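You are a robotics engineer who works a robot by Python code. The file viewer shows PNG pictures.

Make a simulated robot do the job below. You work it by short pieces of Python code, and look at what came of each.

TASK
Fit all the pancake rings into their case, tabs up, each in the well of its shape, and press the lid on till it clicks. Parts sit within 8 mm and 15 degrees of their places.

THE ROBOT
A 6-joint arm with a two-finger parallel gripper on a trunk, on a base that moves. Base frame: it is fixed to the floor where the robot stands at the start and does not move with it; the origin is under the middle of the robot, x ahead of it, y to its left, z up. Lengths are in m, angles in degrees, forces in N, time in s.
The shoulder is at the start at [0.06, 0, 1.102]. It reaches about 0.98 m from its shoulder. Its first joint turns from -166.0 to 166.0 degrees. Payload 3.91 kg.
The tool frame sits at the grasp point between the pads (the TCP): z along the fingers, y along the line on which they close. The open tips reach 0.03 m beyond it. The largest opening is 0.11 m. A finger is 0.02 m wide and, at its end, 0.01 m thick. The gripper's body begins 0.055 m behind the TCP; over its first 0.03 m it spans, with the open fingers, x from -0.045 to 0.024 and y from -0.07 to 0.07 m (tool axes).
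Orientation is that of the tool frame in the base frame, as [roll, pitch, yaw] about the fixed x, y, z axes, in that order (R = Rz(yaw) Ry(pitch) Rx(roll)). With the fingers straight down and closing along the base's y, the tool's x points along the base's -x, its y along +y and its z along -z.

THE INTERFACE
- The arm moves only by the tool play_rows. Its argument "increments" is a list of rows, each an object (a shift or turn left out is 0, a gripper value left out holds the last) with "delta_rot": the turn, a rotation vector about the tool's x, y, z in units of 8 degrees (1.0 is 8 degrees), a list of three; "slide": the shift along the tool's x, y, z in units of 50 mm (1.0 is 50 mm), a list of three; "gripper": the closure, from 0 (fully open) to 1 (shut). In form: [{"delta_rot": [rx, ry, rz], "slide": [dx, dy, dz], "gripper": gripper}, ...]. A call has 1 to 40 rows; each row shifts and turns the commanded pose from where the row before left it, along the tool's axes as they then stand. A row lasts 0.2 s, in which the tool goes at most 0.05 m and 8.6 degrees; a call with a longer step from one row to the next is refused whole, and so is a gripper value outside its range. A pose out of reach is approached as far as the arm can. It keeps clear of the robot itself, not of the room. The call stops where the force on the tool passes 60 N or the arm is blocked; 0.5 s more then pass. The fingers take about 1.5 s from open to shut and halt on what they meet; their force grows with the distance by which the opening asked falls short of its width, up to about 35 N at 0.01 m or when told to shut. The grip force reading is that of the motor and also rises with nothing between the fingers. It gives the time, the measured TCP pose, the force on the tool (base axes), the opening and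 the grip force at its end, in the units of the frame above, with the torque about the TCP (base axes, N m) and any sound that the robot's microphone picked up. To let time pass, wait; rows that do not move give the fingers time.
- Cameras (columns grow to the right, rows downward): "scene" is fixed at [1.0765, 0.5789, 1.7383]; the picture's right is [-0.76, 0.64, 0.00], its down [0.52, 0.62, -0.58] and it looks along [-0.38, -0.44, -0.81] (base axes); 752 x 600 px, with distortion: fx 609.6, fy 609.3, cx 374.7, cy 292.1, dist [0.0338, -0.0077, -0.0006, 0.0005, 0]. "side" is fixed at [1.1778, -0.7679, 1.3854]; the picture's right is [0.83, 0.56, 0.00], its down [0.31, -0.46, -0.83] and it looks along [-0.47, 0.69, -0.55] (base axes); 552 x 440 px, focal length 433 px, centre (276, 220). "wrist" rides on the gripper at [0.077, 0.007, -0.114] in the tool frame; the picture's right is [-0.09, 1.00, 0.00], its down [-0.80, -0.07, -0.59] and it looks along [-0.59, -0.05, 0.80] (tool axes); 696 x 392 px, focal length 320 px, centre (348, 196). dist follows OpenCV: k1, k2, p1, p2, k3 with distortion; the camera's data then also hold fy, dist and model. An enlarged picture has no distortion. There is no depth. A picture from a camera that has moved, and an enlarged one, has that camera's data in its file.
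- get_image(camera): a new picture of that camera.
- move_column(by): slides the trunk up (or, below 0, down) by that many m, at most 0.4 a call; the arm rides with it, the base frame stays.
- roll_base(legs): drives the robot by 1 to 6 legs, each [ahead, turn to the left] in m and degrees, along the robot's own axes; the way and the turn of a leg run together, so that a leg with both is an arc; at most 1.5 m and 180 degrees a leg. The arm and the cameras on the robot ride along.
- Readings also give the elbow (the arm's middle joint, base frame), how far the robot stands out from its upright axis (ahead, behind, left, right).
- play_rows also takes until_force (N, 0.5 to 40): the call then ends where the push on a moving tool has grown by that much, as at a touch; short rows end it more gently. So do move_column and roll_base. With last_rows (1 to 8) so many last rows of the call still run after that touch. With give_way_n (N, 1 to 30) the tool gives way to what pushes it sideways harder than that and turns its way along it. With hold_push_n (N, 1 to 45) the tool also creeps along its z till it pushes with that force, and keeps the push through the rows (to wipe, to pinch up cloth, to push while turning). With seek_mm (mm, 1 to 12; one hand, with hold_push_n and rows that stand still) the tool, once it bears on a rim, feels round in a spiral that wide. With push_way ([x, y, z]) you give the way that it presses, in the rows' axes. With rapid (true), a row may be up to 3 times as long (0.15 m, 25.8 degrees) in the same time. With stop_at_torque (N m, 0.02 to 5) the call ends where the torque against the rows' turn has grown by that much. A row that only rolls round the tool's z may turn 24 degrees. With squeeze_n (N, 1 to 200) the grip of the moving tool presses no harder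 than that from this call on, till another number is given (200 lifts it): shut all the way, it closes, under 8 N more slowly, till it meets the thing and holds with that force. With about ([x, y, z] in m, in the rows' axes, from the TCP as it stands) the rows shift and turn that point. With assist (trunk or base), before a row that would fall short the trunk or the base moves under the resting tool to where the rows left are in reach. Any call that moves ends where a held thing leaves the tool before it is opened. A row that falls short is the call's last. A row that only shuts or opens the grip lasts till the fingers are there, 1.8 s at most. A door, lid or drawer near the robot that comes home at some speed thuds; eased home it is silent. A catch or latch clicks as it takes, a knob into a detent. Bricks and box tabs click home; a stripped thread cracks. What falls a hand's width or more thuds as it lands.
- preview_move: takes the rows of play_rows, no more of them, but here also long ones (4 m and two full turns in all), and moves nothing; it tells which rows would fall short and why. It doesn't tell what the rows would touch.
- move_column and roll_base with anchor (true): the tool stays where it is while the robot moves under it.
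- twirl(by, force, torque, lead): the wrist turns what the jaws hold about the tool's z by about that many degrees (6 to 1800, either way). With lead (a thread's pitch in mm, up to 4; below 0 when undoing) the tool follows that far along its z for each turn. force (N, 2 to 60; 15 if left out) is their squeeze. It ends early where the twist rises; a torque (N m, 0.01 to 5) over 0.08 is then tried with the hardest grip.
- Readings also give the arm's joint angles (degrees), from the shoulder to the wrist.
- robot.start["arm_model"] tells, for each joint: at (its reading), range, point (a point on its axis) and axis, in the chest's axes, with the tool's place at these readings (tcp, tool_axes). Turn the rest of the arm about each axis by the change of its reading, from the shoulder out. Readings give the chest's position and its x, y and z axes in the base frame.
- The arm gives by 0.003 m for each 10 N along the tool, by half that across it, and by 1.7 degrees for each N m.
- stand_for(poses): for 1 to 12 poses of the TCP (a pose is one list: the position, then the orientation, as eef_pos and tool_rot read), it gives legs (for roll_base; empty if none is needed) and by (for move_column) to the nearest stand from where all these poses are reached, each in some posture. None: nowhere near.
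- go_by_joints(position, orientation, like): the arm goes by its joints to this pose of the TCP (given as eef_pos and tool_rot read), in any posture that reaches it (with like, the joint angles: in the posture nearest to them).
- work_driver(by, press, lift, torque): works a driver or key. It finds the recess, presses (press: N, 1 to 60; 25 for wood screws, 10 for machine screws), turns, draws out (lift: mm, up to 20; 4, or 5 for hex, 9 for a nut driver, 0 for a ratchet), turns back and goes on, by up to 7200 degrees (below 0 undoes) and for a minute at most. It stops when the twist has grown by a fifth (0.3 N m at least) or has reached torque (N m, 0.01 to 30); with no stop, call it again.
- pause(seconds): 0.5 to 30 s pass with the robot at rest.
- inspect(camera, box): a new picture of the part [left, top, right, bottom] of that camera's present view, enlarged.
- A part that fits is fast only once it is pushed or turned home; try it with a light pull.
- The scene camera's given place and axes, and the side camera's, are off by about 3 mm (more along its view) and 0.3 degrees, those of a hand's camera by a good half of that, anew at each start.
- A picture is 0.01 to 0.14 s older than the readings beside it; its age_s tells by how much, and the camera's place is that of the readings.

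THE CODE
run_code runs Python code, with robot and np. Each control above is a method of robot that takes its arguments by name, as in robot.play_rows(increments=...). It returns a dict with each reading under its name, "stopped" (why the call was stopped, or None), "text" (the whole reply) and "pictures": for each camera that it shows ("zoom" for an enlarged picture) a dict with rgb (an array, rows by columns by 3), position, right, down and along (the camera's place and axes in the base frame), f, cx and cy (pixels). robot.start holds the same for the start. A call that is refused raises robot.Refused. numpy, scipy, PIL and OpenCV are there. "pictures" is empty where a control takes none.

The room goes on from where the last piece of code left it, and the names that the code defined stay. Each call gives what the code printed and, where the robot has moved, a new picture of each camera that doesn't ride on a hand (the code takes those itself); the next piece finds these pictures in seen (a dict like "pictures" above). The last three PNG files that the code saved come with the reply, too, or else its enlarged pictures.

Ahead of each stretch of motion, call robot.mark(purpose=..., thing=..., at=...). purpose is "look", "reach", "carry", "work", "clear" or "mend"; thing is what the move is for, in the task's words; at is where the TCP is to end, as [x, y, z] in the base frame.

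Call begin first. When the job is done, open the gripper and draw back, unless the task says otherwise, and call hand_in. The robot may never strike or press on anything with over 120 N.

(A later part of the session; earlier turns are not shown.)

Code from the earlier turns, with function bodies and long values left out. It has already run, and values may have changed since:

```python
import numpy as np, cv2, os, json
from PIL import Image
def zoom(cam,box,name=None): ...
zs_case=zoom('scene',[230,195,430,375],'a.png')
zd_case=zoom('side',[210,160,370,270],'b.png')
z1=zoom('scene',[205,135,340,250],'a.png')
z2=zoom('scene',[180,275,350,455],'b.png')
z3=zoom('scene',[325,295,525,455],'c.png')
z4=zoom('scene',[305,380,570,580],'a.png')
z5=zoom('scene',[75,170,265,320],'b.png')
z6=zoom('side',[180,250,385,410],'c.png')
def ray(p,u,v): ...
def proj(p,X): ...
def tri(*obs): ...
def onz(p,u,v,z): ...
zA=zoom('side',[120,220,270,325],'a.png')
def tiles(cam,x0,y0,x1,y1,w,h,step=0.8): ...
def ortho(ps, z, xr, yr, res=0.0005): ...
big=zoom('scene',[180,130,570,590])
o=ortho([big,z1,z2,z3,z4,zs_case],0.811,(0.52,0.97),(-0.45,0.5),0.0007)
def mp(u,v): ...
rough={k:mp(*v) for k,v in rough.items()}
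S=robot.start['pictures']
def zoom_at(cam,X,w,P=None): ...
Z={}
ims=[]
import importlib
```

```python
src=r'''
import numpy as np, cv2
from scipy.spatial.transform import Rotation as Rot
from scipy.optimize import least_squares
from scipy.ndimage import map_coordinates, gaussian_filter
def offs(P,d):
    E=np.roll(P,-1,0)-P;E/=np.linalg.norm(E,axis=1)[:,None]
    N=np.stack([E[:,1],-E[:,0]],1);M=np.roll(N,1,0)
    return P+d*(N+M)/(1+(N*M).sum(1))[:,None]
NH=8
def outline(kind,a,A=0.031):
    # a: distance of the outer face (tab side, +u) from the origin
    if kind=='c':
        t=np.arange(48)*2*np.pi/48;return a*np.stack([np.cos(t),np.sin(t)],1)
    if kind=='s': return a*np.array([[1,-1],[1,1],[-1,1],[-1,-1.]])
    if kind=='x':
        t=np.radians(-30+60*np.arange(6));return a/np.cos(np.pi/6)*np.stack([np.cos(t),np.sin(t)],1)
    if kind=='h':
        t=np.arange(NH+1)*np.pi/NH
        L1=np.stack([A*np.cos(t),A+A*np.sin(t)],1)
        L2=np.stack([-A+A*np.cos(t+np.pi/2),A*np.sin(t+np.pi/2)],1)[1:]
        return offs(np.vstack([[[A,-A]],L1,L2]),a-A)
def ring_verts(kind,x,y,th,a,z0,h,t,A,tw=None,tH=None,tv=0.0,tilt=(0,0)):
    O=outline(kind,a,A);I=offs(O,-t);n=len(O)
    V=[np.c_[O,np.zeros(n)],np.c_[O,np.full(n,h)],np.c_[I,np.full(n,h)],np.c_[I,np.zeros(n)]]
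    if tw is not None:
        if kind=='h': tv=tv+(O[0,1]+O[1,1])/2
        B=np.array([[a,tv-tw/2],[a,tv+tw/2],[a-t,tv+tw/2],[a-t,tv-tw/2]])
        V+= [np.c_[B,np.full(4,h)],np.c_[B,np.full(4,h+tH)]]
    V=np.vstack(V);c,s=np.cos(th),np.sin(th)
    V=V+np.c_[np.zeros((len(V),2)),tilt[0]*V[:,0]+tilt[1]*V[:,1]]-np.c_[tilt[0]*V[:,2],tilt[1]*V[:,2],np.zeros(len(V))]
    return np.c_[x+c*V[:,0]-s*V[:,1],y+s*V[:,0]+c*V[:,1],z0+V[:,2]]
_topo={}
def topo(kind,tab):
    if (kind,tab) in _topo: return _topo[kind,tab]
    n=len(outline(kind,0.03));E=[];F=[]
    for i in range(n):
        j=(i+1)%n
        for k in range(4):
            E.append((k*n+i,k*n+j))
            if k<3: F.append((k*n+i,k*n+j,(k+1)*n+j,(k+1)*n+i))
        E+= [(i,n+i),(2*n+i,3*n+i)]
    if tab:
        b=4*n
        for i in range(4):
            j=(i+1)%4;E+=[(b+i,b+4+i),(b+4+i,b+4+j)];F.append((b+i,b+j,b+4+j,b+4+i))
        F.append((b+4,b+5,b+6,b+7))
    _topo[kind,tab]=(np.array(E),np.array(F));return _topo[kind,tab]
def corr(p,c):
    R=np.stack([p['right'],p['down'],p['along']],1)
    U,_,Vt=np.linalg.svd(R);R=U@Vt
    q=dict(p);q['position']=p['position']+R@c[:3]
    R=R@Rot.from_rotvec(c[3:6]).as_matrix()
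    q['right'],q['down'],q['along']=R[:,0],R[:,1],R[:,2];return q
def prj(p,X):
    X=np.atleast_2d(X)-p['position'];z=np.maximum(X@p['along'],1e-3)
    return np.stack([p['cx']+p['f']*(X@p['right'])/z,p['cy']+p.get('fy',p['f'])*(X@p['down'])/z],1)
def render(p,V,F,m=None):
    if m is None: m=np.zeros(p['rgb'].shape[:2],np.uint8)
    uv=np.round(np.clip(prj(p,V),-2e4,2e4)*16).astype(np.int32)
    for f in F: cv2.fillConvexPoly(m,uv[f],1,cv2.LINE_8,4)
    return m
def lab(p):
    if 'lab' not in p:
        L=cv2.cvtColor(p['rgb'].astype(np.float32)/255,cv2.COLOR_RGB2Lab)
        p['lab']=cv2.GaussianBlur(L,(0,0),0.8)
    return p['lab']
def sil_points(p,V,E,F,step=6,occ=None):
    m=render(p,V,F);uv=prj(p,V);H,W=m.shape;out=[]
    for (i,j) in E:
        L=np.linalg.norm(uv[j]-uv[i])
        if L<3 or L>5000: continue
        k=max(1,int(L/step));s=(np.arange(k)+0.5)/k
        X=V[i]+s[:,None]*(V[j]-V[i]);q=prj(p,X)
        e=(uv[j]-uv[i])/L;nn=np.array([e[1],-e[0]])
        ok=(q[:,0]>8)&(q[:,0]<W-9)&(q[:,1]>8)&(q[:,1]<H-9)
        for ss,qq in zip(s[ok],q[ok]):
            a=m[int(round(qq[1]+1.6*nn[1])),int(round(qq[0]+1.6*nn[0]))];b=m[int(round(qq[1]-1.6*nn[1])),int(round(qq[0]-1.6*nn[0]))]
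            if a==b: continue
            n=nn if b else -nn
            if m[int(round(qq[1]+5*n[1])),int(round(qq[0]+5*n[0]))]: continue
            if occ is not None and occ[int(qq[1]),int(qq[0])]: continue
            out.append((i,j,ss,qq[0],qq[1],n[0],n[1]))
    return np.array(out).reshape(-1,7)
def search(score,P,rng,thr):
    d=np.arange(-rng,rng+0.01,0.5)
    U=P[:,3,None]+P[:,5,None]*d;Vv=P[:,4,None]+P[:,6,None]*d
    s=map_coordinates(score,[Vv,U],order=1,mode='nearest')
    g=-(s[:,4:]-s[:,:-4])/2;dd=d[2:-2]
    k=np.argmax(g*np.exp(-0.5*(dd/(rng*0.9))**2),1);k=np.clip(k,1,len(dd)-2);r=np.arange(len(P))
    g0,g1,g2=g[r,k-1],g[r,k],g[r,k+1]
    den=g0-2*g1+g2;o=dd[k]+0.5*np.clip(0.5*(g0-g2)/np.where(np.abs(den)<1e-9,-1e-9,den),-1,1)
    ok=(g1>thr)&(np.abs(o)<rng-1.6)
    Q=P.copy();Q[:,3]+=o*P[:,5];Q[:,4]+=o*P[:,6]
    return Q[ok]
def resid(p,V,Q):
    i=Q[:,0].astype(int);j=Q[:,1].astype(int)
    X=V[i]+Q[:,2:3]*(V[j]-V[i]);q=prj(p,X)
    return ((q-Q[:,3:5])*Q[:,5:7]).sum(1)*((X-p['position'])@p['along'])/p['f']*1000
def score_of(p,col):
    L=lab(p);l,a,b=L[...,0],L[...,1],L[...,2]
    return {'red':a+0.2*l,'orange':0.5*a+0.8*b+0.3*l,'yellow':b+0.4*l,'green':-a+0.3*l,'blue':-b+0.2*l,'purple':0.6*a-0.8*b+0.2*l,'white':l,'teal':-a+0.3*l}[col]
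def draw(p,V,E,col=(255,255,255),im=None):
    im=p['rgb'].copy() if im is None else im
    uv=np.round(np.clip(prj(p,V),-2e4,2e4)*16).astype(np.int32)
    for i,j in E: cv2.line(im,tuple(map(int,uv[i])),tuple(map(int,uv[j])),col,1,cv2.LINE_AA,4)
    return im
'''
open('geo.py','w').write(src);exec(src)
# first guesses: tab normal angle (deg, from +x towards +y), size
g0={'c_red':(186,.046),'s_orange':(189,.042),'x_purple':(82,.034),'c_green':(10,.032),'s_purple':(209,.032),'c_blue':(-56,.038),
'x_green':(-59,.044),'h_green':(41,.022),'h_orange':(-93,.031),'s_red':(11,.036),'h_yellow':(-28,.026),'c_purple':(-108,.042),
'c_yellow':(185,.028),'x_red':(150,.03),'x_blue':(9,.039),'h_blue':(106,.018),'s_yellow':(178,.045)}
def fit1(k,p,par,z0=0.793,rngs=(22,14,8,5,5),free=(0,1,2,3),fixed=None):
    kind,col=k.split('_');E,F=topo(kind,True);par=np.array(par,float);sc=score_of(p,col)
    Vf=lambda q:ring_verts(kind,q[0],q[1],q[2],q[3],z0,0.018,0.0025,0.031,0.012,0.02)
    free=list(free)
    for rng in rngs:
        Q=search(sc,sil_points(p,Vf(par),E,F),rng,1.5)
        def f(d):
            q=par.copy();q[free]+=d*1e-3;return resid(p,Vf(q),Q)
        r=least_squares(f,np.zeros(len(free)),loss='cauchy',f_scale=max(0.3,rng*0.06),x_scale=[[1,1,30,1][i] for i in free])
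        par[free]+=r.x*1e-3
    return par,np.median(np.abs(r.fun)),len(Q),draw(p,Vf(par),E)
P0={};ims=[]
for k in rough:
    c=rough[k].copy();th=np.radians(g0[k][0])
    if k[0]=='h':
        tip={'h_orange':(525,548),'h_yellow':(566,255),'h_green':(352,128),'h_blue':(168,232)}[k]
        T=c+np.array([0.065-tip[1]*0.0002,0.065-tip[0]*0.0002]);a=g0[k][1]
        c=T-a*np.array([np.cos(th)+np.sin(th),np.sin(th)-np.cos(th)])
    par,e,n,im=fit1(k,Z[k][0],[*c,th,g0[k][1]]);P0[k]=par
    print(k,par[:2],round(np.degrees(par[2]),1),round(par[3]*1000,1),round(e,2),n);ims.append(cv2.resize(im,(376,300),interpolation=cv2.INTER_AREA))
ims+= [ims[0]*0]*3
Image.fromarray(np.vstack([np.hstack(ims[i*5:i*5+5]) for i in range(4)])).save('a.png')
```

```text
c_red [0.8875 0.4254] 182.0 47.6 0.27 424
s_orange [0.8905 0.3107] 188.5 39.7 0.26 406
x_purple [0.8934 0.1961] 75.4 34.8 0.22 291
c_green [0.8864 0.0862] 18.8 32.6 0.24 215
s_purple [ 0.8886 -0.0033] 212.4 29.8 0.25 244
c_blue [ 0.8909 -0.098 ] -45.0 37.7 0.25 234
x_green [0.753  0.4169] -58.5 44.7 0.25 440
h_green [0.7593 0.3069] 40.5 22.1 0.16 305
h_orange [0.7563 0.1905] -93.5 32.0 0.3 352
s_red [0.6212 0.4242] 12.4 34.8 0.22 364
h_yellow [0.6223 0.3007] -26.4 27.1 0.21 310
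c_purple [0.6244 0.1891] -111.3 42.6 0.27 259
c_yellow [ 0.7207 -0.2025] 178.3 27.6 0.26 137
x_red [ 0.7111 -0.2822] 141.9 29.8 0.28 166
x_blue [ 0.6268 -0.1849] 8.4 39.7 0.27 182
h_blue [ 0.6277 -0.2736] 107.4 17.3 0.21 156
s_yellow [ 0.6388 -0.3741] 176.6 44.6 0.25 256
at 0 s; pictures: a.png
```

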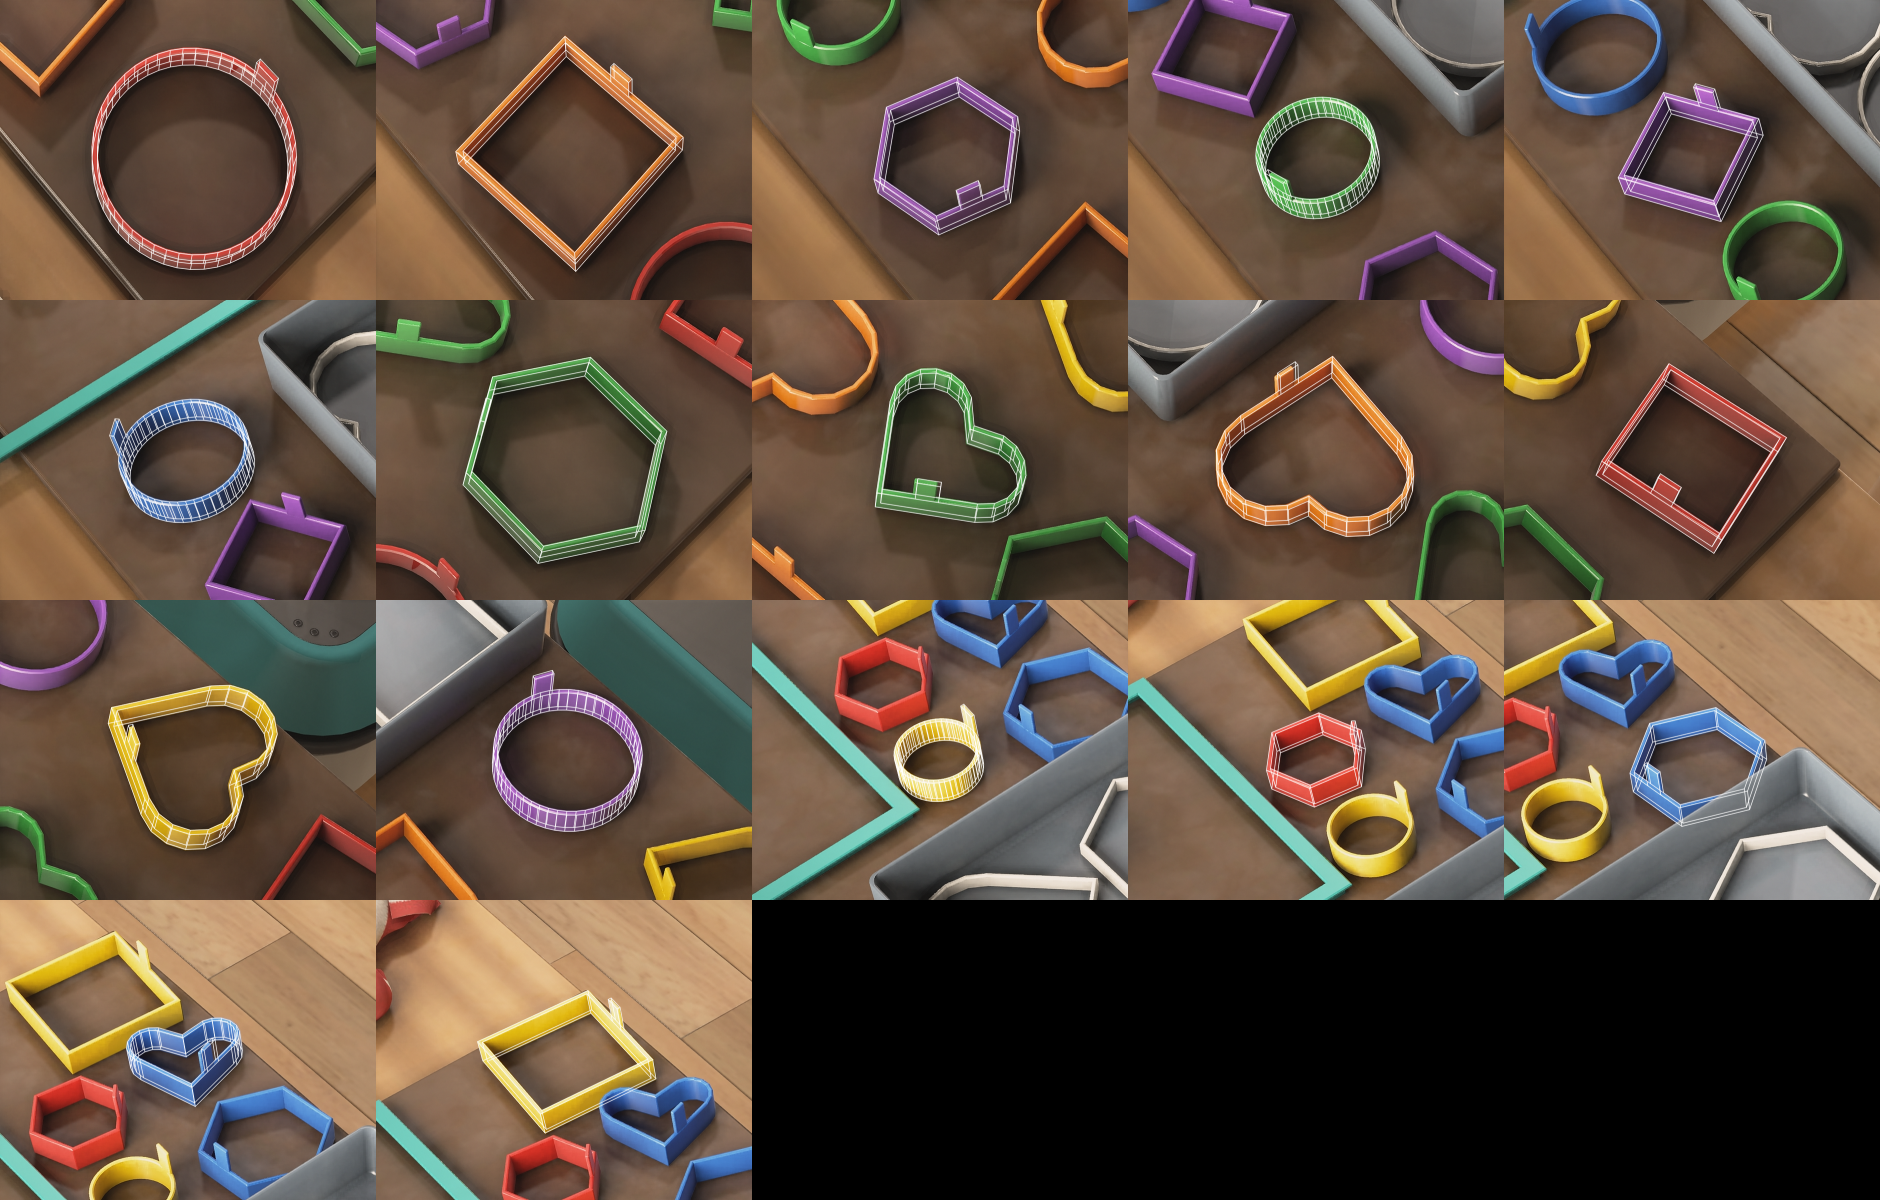

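```python
src2=r'''
import scipy.sparse as sp
PAR={};PRI={}
def addp(n,v,s,mean=None): PAR[n]=float(v);PRI[n]=(float(v if mean is None else mean),s)
class Rec(dict):
    def __init__(s,d): s.d=d;s.used=set()
    def __getitem__(s,k): s.used.add(k);return s.d[k]
def camof(p,P):
    c=np.array([P[p['cam']+str(i)] for i in range(6)])
    if p.get('shot'): c=c+np.array([P[p['shot']+'_'+str(i)] for i in range(6)])
    return corr(p,c)
def verts(o,P):
    # o: (name, pose key)
    k,key=o
    if k[0]=='W':
        return ring_verts(k[1],P[key+'x'],P[key+'y'],P[key+'t'],P[k+'a'],P['z0']+0.003,P['wh'],P['wt'],P['A'])
    kind=k[0]
    z=P['z0']+(P[key+'z'] if key+'z' in PAR else 0)
    tilt=(P[key+'p'],P[key+'q']) if key+'p' in PAR else (0,0)
    return ring_verts(kind,P[key+'x'],P[key+'y'],P[key+'t'],P[k+'a'],z,P['h'],P['t'],P['A'],P['tw'],P['tH'],P[k+'v'] if kind=='h' else 0,tilt)
def otopo(k): return topo(k[1],False) if k[0]=='W' else topo(k[0],True)
def measure(ob,rng,step=6):
    p=ob['p'];k=ob['o'][0];q=camof(p,PAR);V=verts(ob['o'],PAR);E,F=otopo(k)
    occ=ob['occ'](q) if ob.get('occ') else None
    Pn=sil_points(q,V,E,F,step,occ)
    if k[0]=='W' or ob.get('top'):
        n=len(outline(k[1] if k[0]=='W' else k[0],0.03))
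        top=lambda i:((i>=n)&(i<3*n))|(i>=4*n)
        Pn=Pn[top(Pn[:,0])&top(Pn[:,1])]
    if len(Pn)==0: ob['Q']=Pn;return
    ob['Q']=search(score_of(p,'white' if k[0]=='W' else k.split('_')[1]),Pn,rng,1.5)
def obres(ob,P):
    return resid(camof(ob['p'],P),verts(ob['o'],P),ob['Q'])-P['bias'+ob['p']['cam']]*0
def ob_res(ob,P):
    q=camof(ob['p'],P);V=verts(ob['o'],P);Q=ob['Q']
    dist=np.linalg.norm(V.mean(0)-q['position'])
    return resid(q,V,Q)+P['b'+ob['p']['cam']]*dist/q['f']*1000
def bundle(OB,free=None,iters=3,sc=0.3,verbose=False):
    OB=[o for o in OB if len(o['Q'])>5]
    for it in range(iters):
        blocks=[];names=set()
        for ob in OB:
            R=Rec(PAR);r=ob_res(ob,R);us=[u for u in R.used if free is None or free(u)]
            J=np.zeros((len(r),len(us)))
            for i,u in enumerate(us):
                PAR[u]+=1e-5;J[:,i]=(ob_res(ob,PAR)-r)/1e-5;PAR[u]-=1e-5
            w=1/(1+(r/sc)**2)**2*min(1,40/len(r))/0.25**2*ob.get('w',1)
            blocks.append((us,J,r,w));names|=set(us);ob['med']=float(np.median(np.abs(r)))
        names=sorted(names);ix={n:i for i,n in enumerate(names)}
        H=np.zeros((len(names),)*2);g=np.zeros(len(names))
        for us,J,r,w in blocks:
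            I=[ix[u] for u in us];H[np.ix_(I,I)]+=J.T@(J*w[:,None]);g[I]+=J.T@(w*r)
        for n,i in ix.items():
            m,s=PRI[n];H[i,i]+=1/s**2;g[i]+=(PAR[n]-m)/s**2
        d=-np.linalg.solve(H,g)
        for n,i in ix.items(): PAR[n]+=d[i]
    C=np.linalg.inv(H);return {n:np.sqrt(C[i,i]) for n,i in ix.items()}
def show(ob):
    return draw(camof(ob['p'],PAR),verts(ob['o'],PAR),otopo(ob['o'][0])[0],(255,255,255) if ob['o'][0][0]!='W' else (255,0,0))
def sheet(ims,name,cols=4,w=450):
    h=int(w*0.8);L=[]
    for im in ims:
        s=min(w/im.shape[1],h/im.shape[0]);t=cv2.resize(im,None,fx=s,fy=s,interpolation=cv2.INTER_AREA)[:h,:w]
        c=np.zeros((h,w,3),np.uint8);c[:t.shape[0],:t.shape[1]]=t;L.append(c)
    while len(L)%cols: L.append(L[0]*0)
    Image.fromarray(np.vstack([np.hstack(L[i:i+cols]) for i in range(0,len(L),cols)])).save(name)
'''
open('geo2.py','w').write(src2);exec(src2)
for n,v,s in [('z0',.793,.01),('h',.018,.003),('t',.0025,.001),('A',.031,.005),('tw',.012,.003),('tH',.02,.004),('wh',.011,.004),('wt',.002,.001)]: addp(n,v,s)
for c,s1,s2 in [('scene',.002,.0035),('side',.002,.0035),('wrist',.0012,.002)]:
    for i in range(6): addp(c+str(i),0,[s1,s1,1.7*s1,s2,s2,s2][i])
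    addp('b'+c,0,0.5)
for k,par in P0.items():
    addp(k+'x',par[0],1);addp(k+'y',par[1],1);addp(k+'t',par[2],1);addp(k+'a',par[3],0.01)
    if k[0]=='h': addp(k+'v',0,0.01)
OB=[]
for k in rough:
    Z[k][0]['cam']='scene';Z[k][1]['cam']='side'
    OB.append(dict(p=Z[k][0],o=(k,k)))
OBs=[dict(p=Z[k][1],o=(k,k)) for k in rough]
# first align the side camera on the yellow square etc.
for rng,sc in [(24,3),(16,2),(10,1),(6,.5)]:
    for ob in OBs: measure(ob,rng)
    bundle(OBs,free=lambda n:n[:4]=='side',iters=4,sc=sc)
    print(np.round([o['med'] for o in OBs],2))
OB+=OBs
for rng,sc in [(8,.8),(6,.5),(5,.4)]:
    for ob in OB: measure(ob,rng)
    sd=bundle(OB,sc=sc)
print(np.round([o['med'] for o in OB],2))
for n in ['z0','h','t','A','tw','tH']+[c+str(i) for c in('scene','side') for i in range(6)]+[k+'v' for k in rough if k[0]=='h']+[k+'a' for k in sorted(rough)]: print(n,round(PAR[n]*1000,2),round(sd[n]*1000,2),end=' | ')
print(PAR['bscene'],PAR['bside'])
sheet([show(o) for o in OBs],'a.png',5,376)
```

```text
[0.47 0.37 0.44 0.47 0.37 0.34 0.42 0.52 0.47 0.43 0.49 0.43 0.48 0.34 0.45 0.48 0.47]
[0.48 0.38 0.42 0.47 0.36 0.34 0.39 0.46 0.44 0.42 0.5  0.44 0.41 0.34 0.43 0.39 0.45]
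[0.47 0.39 0.42 0.48 0.35 0.36 0.37 0.46 0.43 0.43 0.48 0.4  0.41 0.33 0.42 0.37 0.47]
[0.38 0.34 0.4  0.44 0.33 0.35 0.27 0.44 0.34 0.35 0.41 0.26 0.42 0.33 0.4  0.34 0.47]
[0.05 0.04 0.05 0.04 0.04 0.04 0.04 0.04 0.05 0.04 0.04 0.05 0.08 0.04 0.04 0.05 0.06 0.11 0.07 0.06 0.1  0.06 0.06 0.09 0.09 0.08 0.13 0.1  0.08 0.1  0.06
 0.06 0.06 0.07]
z0 792.54 2.08 | h 18.37 0.09 | t 2.8 0.08 | A 31.75 0.11 | tw 11.04 0.13 | tH 18.82 0.12 | scene0 -0.2 1.9 | scene1 0.52 1.74 | scene2 2.73 2.7 | scene3 -0.79 0.47 | scene4 -1.55 1.04 | scene5 -0.16 1.43 | side0 0.07 1.83 | side1 -1.03 1.81 | side2 -1.19 2.63 | side3 -1.85 0.22 | side4 -1.22 1.43 | side5 3.33 0.95 | h_greenv -1.82 0.25 | h_orangev 2.5 0.24 | h_yellowv 0.1 0.31 | h_bluev -4.16 0.17 | c_bluea 37.65 0.11 | c_greena 32.66 0.1 | c_purplea 42.58 0.13 | c_reda 47.62 0.13 | c_yellowa 27.69 0.09 | h_bluea 16.82 0.07 | h_greena 21.79 0.08 | h_orangea 31.73 0.1 | h_yellowa 26.78 0.09 | s_orangea 39.66 0.11 | s_purplea 29.71 0.09 | s_reda 34.65 0.11 | s_yellowa 44.63 0.13 | x_bluea 39.7 0.12 | x_greena 44.67 0.13 | x_purplea 34.72 0.1 | x_reda 29.74 0.09 | 0.25567394172960767 0.44684666501675663
at 0 s; pictures: a.png
```

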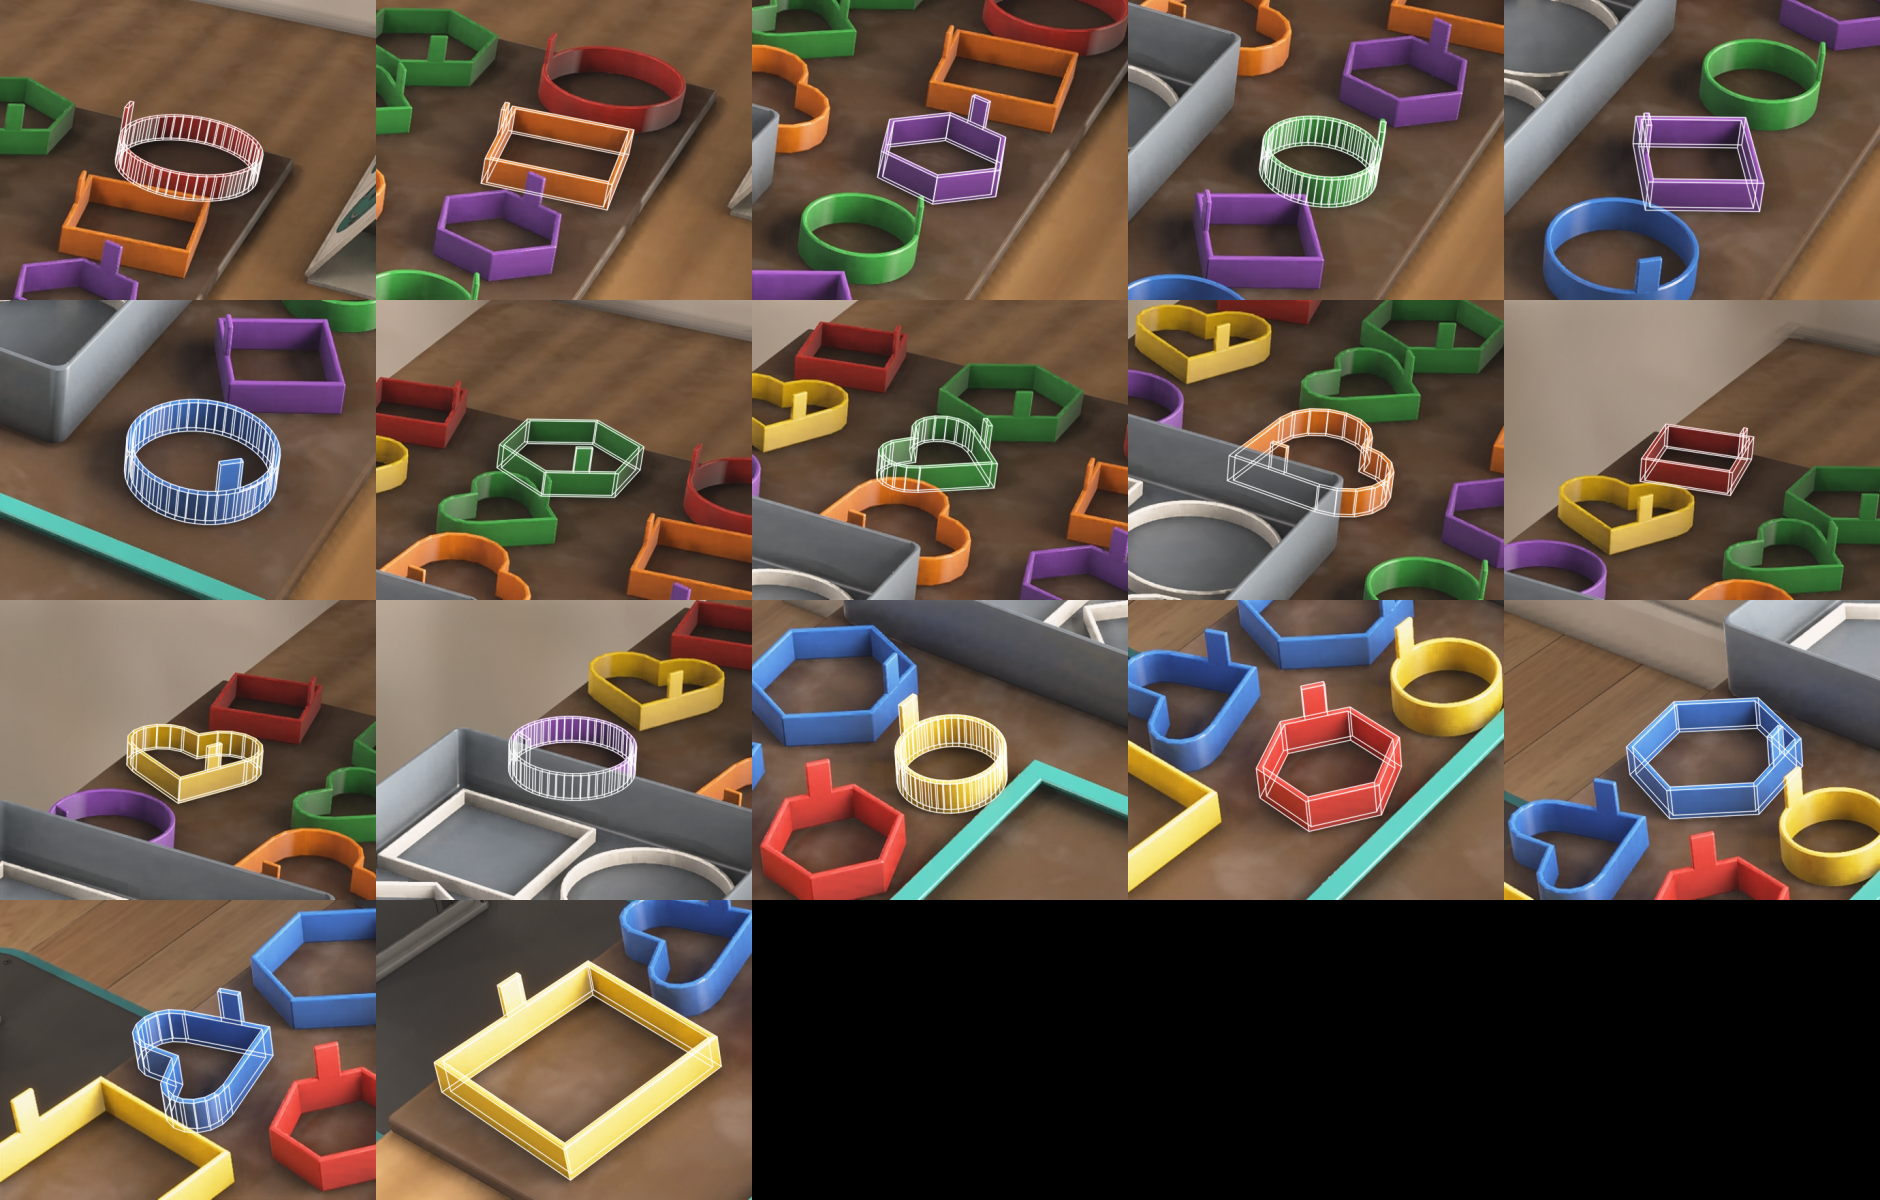

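```python
wr={'Wc':(628,308,0,.052),'Ws':(627,462,0,.049),'Wx':(787,459,0,.049),'Wh':(787,296,225,.036)}
OBw=[]
for k,(u,v,t,a) in wr.items():
    c=mp(u,v)+np.array([-0.002,-0.003])
    addp(k+'x',c[0],1);addp(k+'y',c[1],1);addp(k+'t',np.radians(t+1.5),0.001 if k=='Wc' else 1);addp(k+'a',a,.01)
# case corners with corrected cameras
zs_case['cam']='scene';zd_case['cam']='side'
CC=[]
for n,a,b in [('c1',(398,41),(43,205)),('c2',(73,243),(344,313)),('c3',(349,525),(505,145)),('c4',(677,278),(232,69)),('sq1',(525,212),(167,170)),('sq2',(396,303),(278,207)),('hearttip',(315,240),(240,251))]:
    X,e=tri((camof(zs_case,PAR),*a),(camof(zd_case,PAR),*b));print(n,X,np.round(e,4));CC.append(X)
tip=CC[6];CC=np.array(CC[:4])
PAR['Whx']=tip[0]+0.036*1.414;PAR['Why']=tip[1]+0.001
def caseocc(q):
    m=np.zeros(q['rgb'].shape[:2],np.uint8)
    c=CC.mean(0)
    for i in range(4):
        a,b=CC[i],CC[(i+1)%4];n=(a+b)/2-c
        if n[:2]@(q['position']-(a+b)/2)[:2]>-0.004:
            ai=a+(c-a)*0.03;bi=b+(c-b)*0.03
            lo=np.array([0,0,-0.048])
            render(q,np.array([a,b,b+lo,a+lo,ai,bi,bi+lo,ai+lo]),[[0,1,2,3],[4,5,6,7],[0,1,5,4]],m)
    return cv2.dilate(m,np.ones((9,9),np.uint8))
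for k in wr:
    X=np.array([PAR[k+'x'],PAR[k+'y'],0.806])
    for cam,w in(('scene',120),('side',90)):
        p=zoom_at(cam,X,w);p['cam']=cam;OBw.append(dict(p=p,o=(k,k),occ=caseocc))
for rng,sc in [(20,3),(14,2),(9,1),(6,.5),(5,.3)]:
    for ob in OBw: measure(ob,rng)
    sd=bundle(OBw,free=lambda n:n[0]=='W' or (rng<10 and n in('wh','wt')),sc=sc)
print(np.round([o['med'] for o in OBw],2))
for k in wr: print(k,[round(PAR[k+s],4) for s in 'xya'],np.degrees(PAR[k+'t']))
print(PAR['wh'],PAR['wt'])
sheet([show(o) for o in OBw],'a.png',4,450)
p=zoom('wrist',[130,110,300,250],'b.png')
p=zoom('scene',[310,0,420,90],'c.png')
```

```text
c1 [ 0.5877 -0.1219  0.8395] [0.0003 0.0003]
c2 [ 0.8223 -0.1164  0.8407] [0.0002 0.0002]
c3 [0.8148 0.1271 0.8407] [0.0011 0.0011]
c4 [0.5813 0.1187 0.8398] [0.0007 0.0007]
sq1 [0.5971 0.0079 0.8059] [0. 0.]
sq2 [0.6949 0.0108 0.8055] [0.0005 0.0005]
hearttip [ 0.7042 -0.0539  0.8072] [0.0001 0.0001]
[0.03 0.08 0.04 0.1  0.03 0.1  0.05 0.04]
Wc [np.float64(0.756), np.float64(0.0601), np.float64(0.0517)] 1.5000484137398682
Ws [np.float64(0.6449), np.float64(0.0572), np.float64(0.0487)] 1.4679843033630022
Wx [np.float64(0.6479), np.float64(-0.056), np.float64(0.0487)] 1.4741387197916953
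Wh [np.float64(0.7554), np.float64(-0.0531), np.float64(0.0357)] 226.52696589374983
0.011298559695639046 0.002636326052255324
at 0 s; pictures: a.png, b.png, c.png
```

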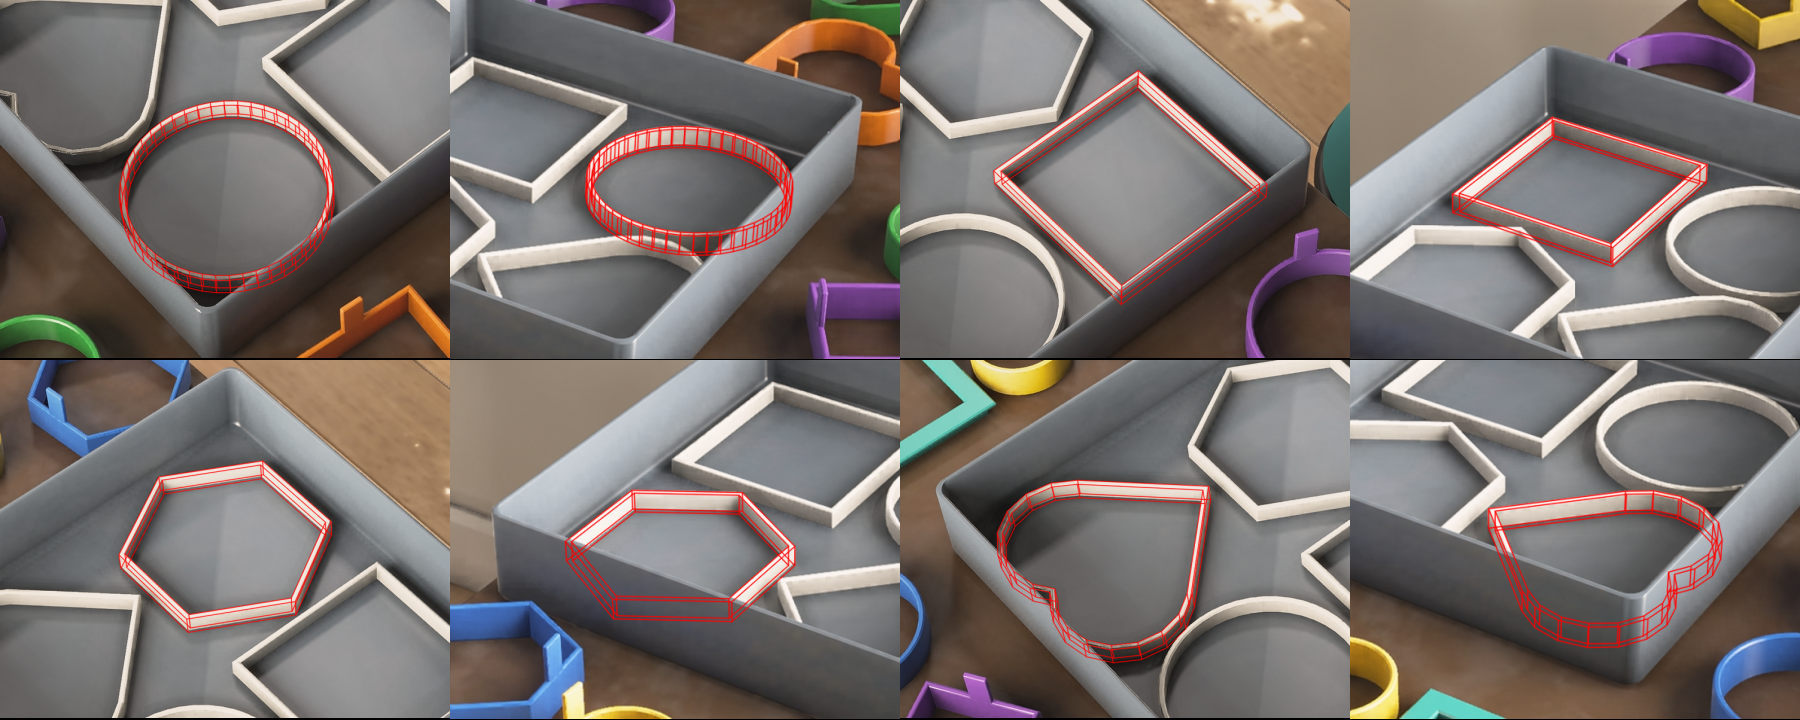

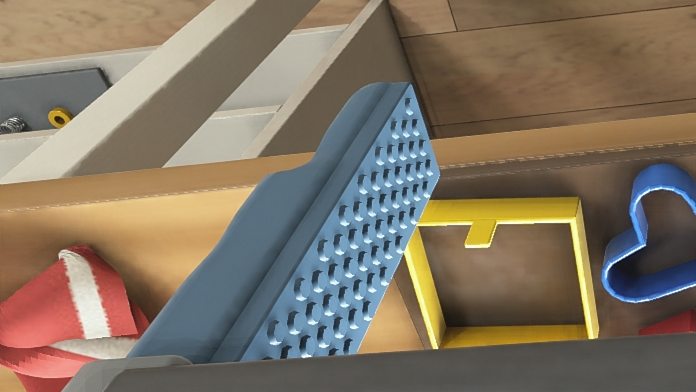

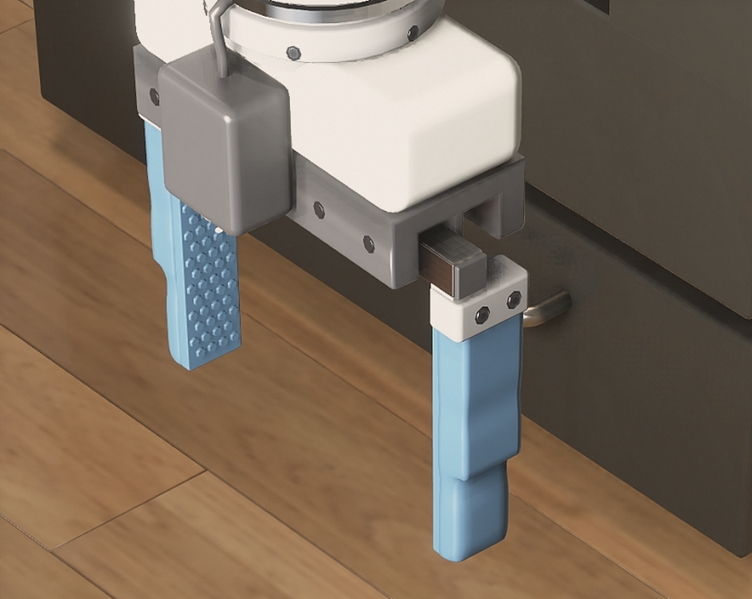

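```python
def RM(rpy): return Rot.from_euler('xyz',rpy,degrees=True).as_matrix()
st=robot.start
def newshot(name):
    for i in range(6): addp(name+'_'+str(i),0,[.0003]*3+[.0008]*3 and ([.0003]*3+[.0008]*3)[i])
    return name
W0=robot.get_image(camera='wrist')['pictures']['wrist'];W0['cam']='wrist'
sh=newshot('S0');OB0=[]
def fingerocc(q): return None
for k,w in [('s_yellow',116),('h_blue',116),('x_blue',116),('c_purple',130)]:
    X=np.array([PAR[k+'x'],PAR[k+'y'],0.806]);p=zoom_at('wrist',X,int(w*1.4),W0);p['cam']='wrist';p['shot']=sh
    OB0.append(dict(p=p,o=(k,k)))
for rng,sc in [(24,3),(16,2),(10,1),(6,.5)]:
    for ob in OB0: measure(ob,rng)
    bundle(OB0,free=lambda n:n[:5]=='wrist',iters=4,sc=sc)
ALL=OB+OBw+OB0
for rng,sc in [(6,.4),(5,.3)]:
    for ob in OB0: measure(ob,rng)
    sd=bundle(ALL,sc=sc)
print(np.round([o['med'] for o in OB0],2))
def report(names):
    print(' | '.join('%s %.2f(%.2f)'%(n,PAR[n]*1000,sd.get(n,0)*1000) for n in names))
report(['z0','h','t','tw','tH']+[c+str(i) for c in('scene','side','wrist') for i in range(6)]+['Wsx','Wsy'])
Rt=RM(st['tool_rot']);Pt=np.array(st['eef_pos'])
ims=[]
def tipsV(Pt,Rt,w):
    V=[];E=[]
    for s in(-1,1):
        b=len(V)
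        V+=[[-.01,s*w/2,-.02],[-.01,s*w/2,.03],[.01,s*w/2,.03],[.01,s*w/2,-.02]];E+=[(b,b+1),(b+1,b+2),(b+2,b+3)]
    return Pt+np.array(V)@Rt.T,E
V,E=tipsV(Pt,Rt,0.11)
FZ=[]
for cam,P,w in[('wrist',W0,116),('scene',S['scene'],110),('side',S['side'],90)]:
    for i in (1,5):
        p=zoom_at(cam,(V[i]+V[i+1])/2+[0,0,0.01],w,P);p['cam']=cam;FZ.append(p)
        ims.append(draw(camof(p,PAR),V,E,(255,0,0)))
sheet(ims,'a.png',2,752)
sheet([show(o) for o in OB0],'b.png',2,600)
```

```text
[0.04 0.06 0.07 0.08]
z0 790.86(1.38) | h 18.42(0.08) | t 2.80(0.07) | tw 11.20(0.12) | tH 18.94(0.11) | scene0 1.02(1.45) | scene1 -0.60(1.34) | scene2 2.54(2.43) | scene3 -0.59(0.44) | scene4 -1.99(0.76) | scene5 -1.17(1.00) | side0 -1.71(1.37) | side1 0.44(1.30) | side2 -3.75(2.05) | side3 -1.96(0.22) | side4 -2.27(0.99) | side5 2.75(0.66) | wrist0 0.84(1.04) | wrist1 0.57(1.07) | wrist2 1.10(1.31) | wrist3 0.70(1.28) | wrist4 0.82(1.03) | wrist5 0.41(1.10) | Wsx 642.58(1.12) | Wsy 55.42(1.11)
at 0 s; pictures: a.png, b.png
```

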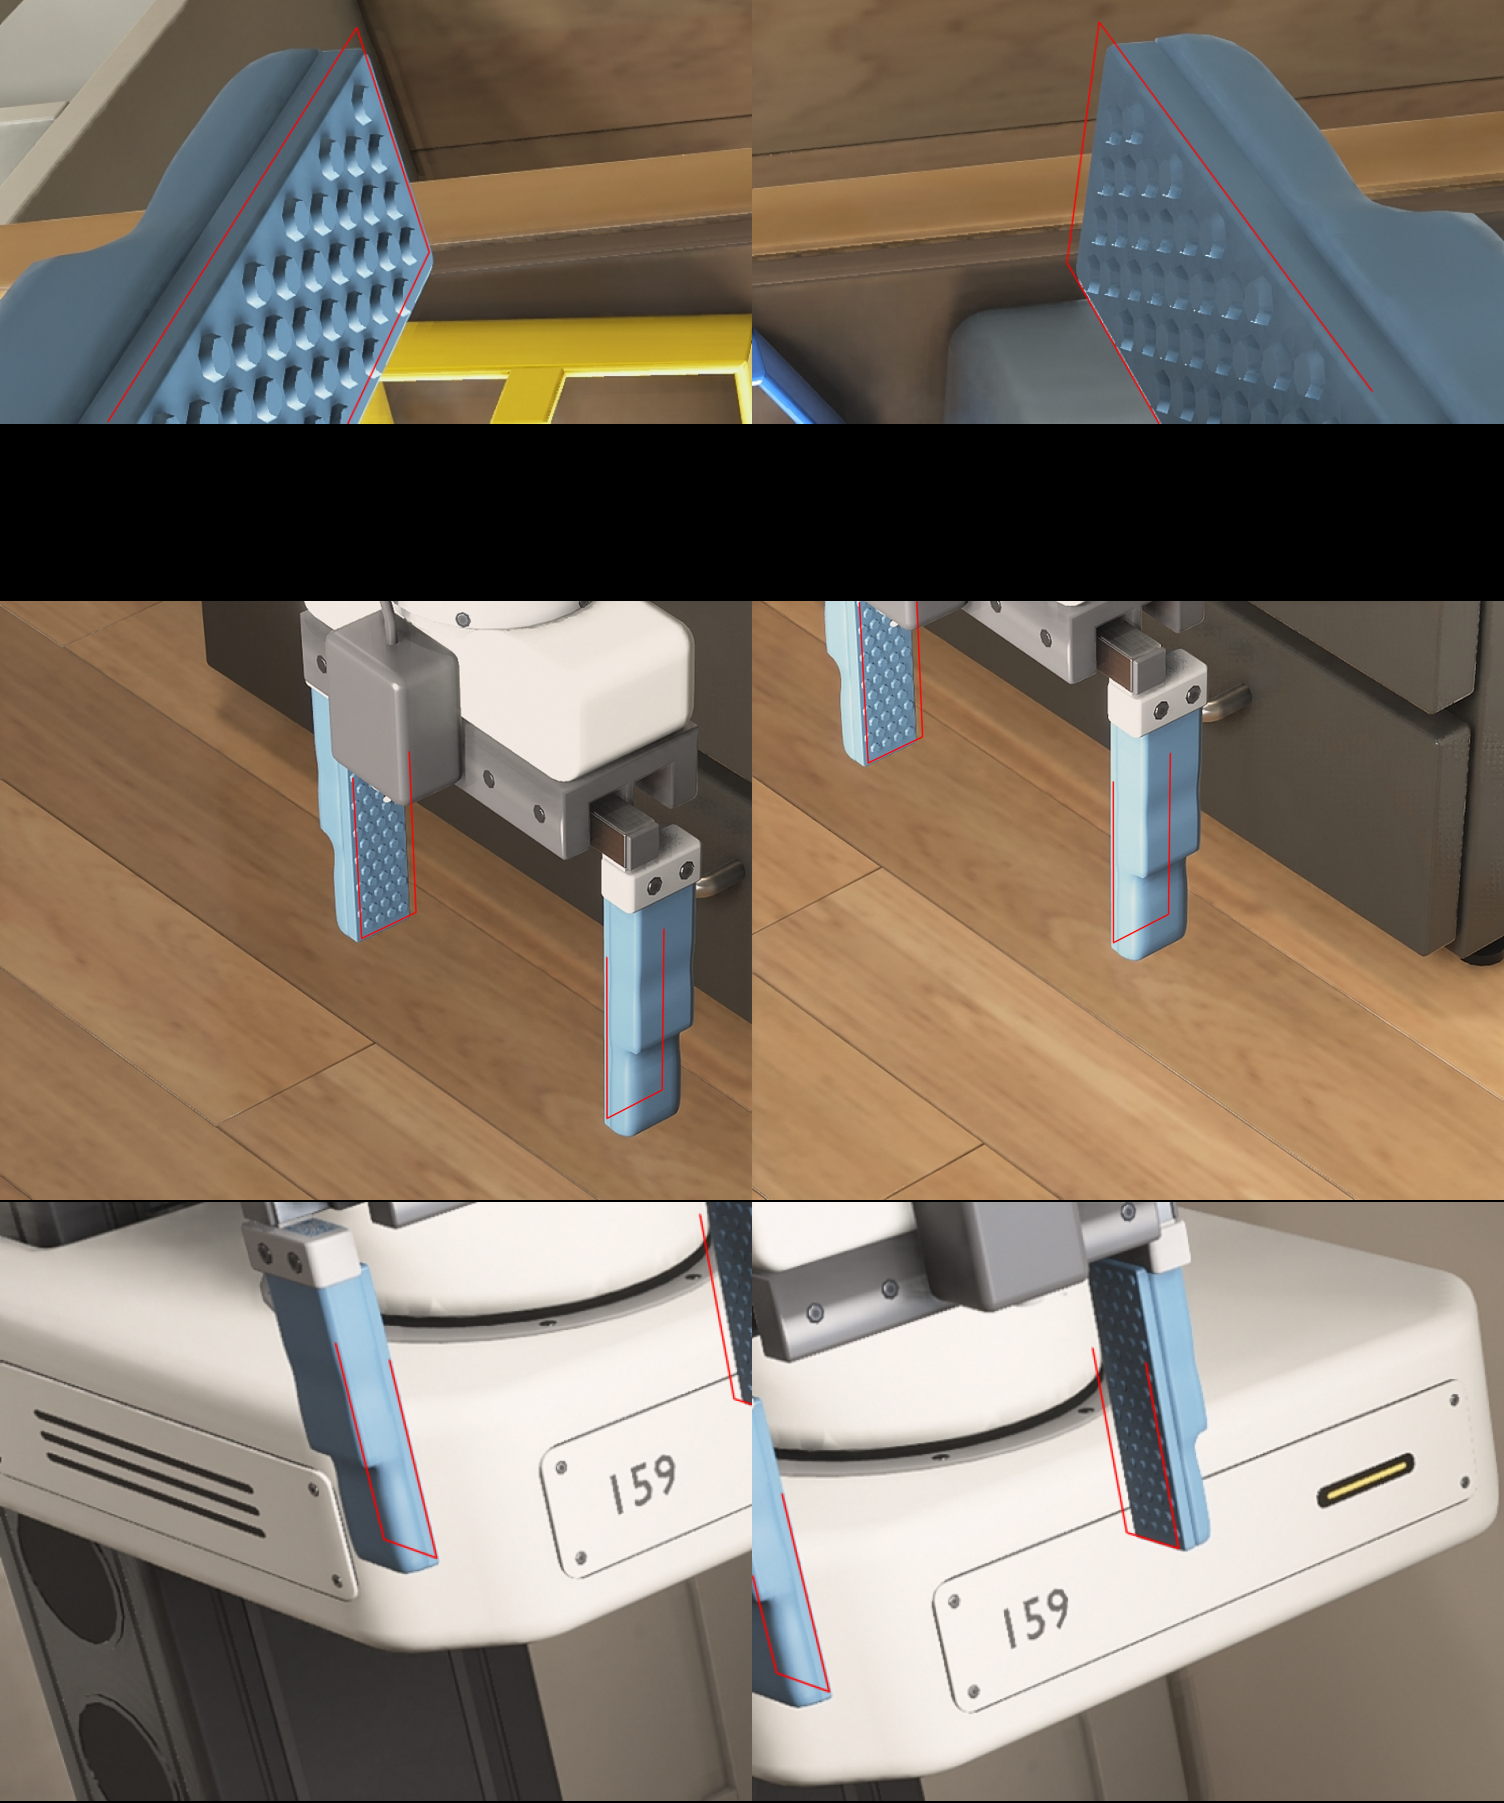

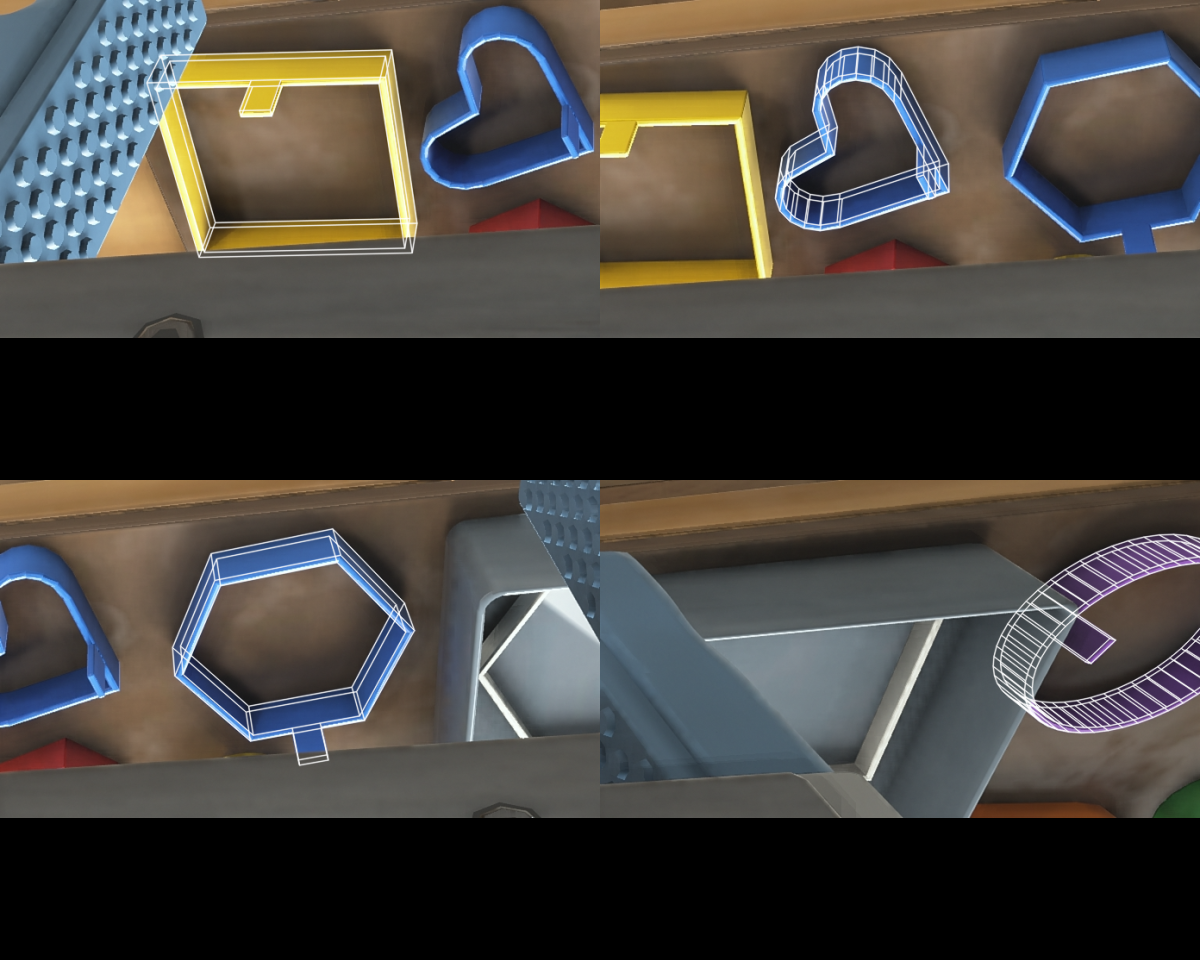

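```python
import itertools
order=['s_yellow','s_orange','s_red','s_purple','x_green','x_blue','x_purple','x_red','c_red','c_purple','c_blue','c_green','c_yellow','h_orange','h_yellow','h_green','h_blue']
c0=np.degrees(PAR['Wst']);print(c0)
tgt={'s_yellow':270,'s_orange':180,'s_red':0,'s_purple':90,'x_green':300,'x_blue':0,'x_purple':60,'x_red':120,'c_red':180,'c_purple':247,'c_blue':314,'c_green':18,'c_yellow':118}
for k in order:
    if k[0]=='h': tgt[k]=225
def tabxy(k,x,y,th):
    a=PAR[k+'a']-PAR['t']/2;v=0
    if k[0]=='h':
        O=outline('h',PAR[k+'a'],PAR['A']);v=PAR[k+'v']+(O[0,1]+O[1,1])/2
    return np.array([x+a*np.cos(th)-v*np.sin(th),y+a*np.sin(th)+v*np.cos(th)])
SH=np.array([0.26,0])
opts={}
for k in order:
    th=np.degrees(PAR[k+'t']);A_=tabxy(k,PAR[k+'x'],PAR[k+'y'],PAR[k+'t']);w='W'+k[0];t2=tgt[k]+c0
    B_=tabxy(k,PAR[w+'x'],PAR[w+'y'],np.radians(t2));o=[]
    fa=np.degrees(np.arctan2(*(A_-SH)[::-1]));fb=np.degrees(np.arctan2(*(B_-SH)[::-1]))
    for s in(1,-1):
        pa=(th+90*s-fa)%360+fa;pb=(t2+90*s-fb)%360+fb
        if 18<pa-fa<342 and 18<pb-fb<342: o.append((s,pa,pb))
    opts[k]=o;print(k,A_,B_,round(np.linalg.norm(A_-SH),3),[(s,round(a),round(b)) for s,a,b in o])
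best={None:(0,180,[])}
for k in order:
    nb={}
    for s,pa,pb in opts[k]:
        nb[s]=min(((c+abs(pa-p)+abs(pb-pa),pb,L+[(k,s,pa,pb)]) for c,p,L in best.values()),key=lambda t:t[0])
    best=nb
c,_,L=min(best.values(),key=lambda t:t[0]);print(c)
PLAN={k:(s,pa,pb) for k,s,pa,pb in L}
for k in order: print(k,np.round(PLAN[k]))
def rpy(psi): return [180.0,0.0,float((psi+180)%360-180)]
poses=[[*tabxy(k,PAR[k+'x'],PAR[k+'y'],PAR[k+'t']),0.843]+rpy(PLAN[k][1]) for k in ['c_red','s_orange','x_purple','c_blue','c_green','s_yellow','c_purple']]+[[0.877,-0.296,0.83]+rpy(180),[0.6,0.055,0.9]+rpy(90)]
print(robot.stand_for(poses=[[float(x) for x in p] for p in poses])['text'])
```

```text
1.534932918593106
s_yellow [ 0.5964 -0.373 ] [0.6437 0.0121] 0.502 [(-1, 87, 182)]
s_orange [0.852  0.3036] [0.6042 0.0544] 0.665 [(1, 279, 272), (-1, 99, 92)]
s_red [0.6531 0.4297] [0.6759 0.0563] 0.582 [(1, 103, 92), (-1, 283, 272)]
s_purple [ 0.8647 -0.0201] [0.6418 0.0838] 0.605 [(1, 303, 182)]
x_green [0.7751 0.3782] [ 0.6684 -0.095 ] 0.639 [(-1, 212, 212)]
x_blue [ 0.6654 -0.1808] [ 0.6841 -0.057 ] 0.444 [(1, 99, 92), (-1, 279, 272)]
x_purple [0.9014 0.2271] [ 0.6616 -0.0286] 0.68 [(1, 166, 152), (-1, 346, 332)]
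x_red [ 0.6893 -0.2666] [ 0.6308 -0.0338] 0.505 [(1, 233, 212), (-1, 53, 32)]
c_red [0.8404 0.4224] [0.7077 0.0573] 0.718 [(1, 272, 272), (-1, 92, 92)]
c_purple [0.6091 0.1488] [0.7389 0.0201] 0.379 [(1, 339, 339), (-1, 159, 159)]
c_blue [ 0.9172 -0.125 ] [0.78  0.033] 0.669 [(1, 45, 46), (-1, 225, 226)]
c_green [0.9159 0.0949] [0.7836 0.069 ] 0.663 [(1, 109, 110), (-1, 289, 290)]
c_yellow [ 0.6947 -0.2036] [0.741  0.0814] 0.48 [(1, 269, 210), (-1, 89, 30)]
h_orange [0.7565 0.1581] [ 0.7344 -0.0788] 0.521 [(1, 357, 317), (-1, 177, 137)]
h_yellow [0.6459 0.2892] [ 0.7376 -0.075 ] 0.482 [(1, 64, 317), (-1, 244, 137)]
h_green [0.773  0.3205] [ 0.7413 -0.0716] 0.605 [(1, 131, 317), (-1, 311, 137)]
h_blue [ 0.6215 -0.2611] [ 0.7447 -0.068 ] 0.446 [(1, 198, 317), (-1, 18, 137)]
1866.962196133938
s_yellow [ -1.  87. 182.]
s_orange [  1. 279. 272.]
s_red [ -1. 283. 272.]
s_purple [  1. 303. 182.]
x_green [ -1. 212. 212.]
x_blue [ -1. 279. 272.]
x_purple [  1. 166. 152.]
x_red [-1. 53. 32.]
c_red [-1. 92. 92.]
c_purple [ -1. 159. 159.]
c_blue [ -1. 225. 226.]
c_green [ -1. 289. 290.]
c_yellow [  1. 269. 210.]
h_orange [ -1. 177. 137.]
h_yellow [ -1. 244. 137.]
h_green [  1. 131. 317.]
h_blue [  1. 198. 317.]
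legs: [[0.0, 14.0], [0.3092, 0.0], [0.0, -14.0]]
by: -0.2
at 0 s; pictures: scene, side
```

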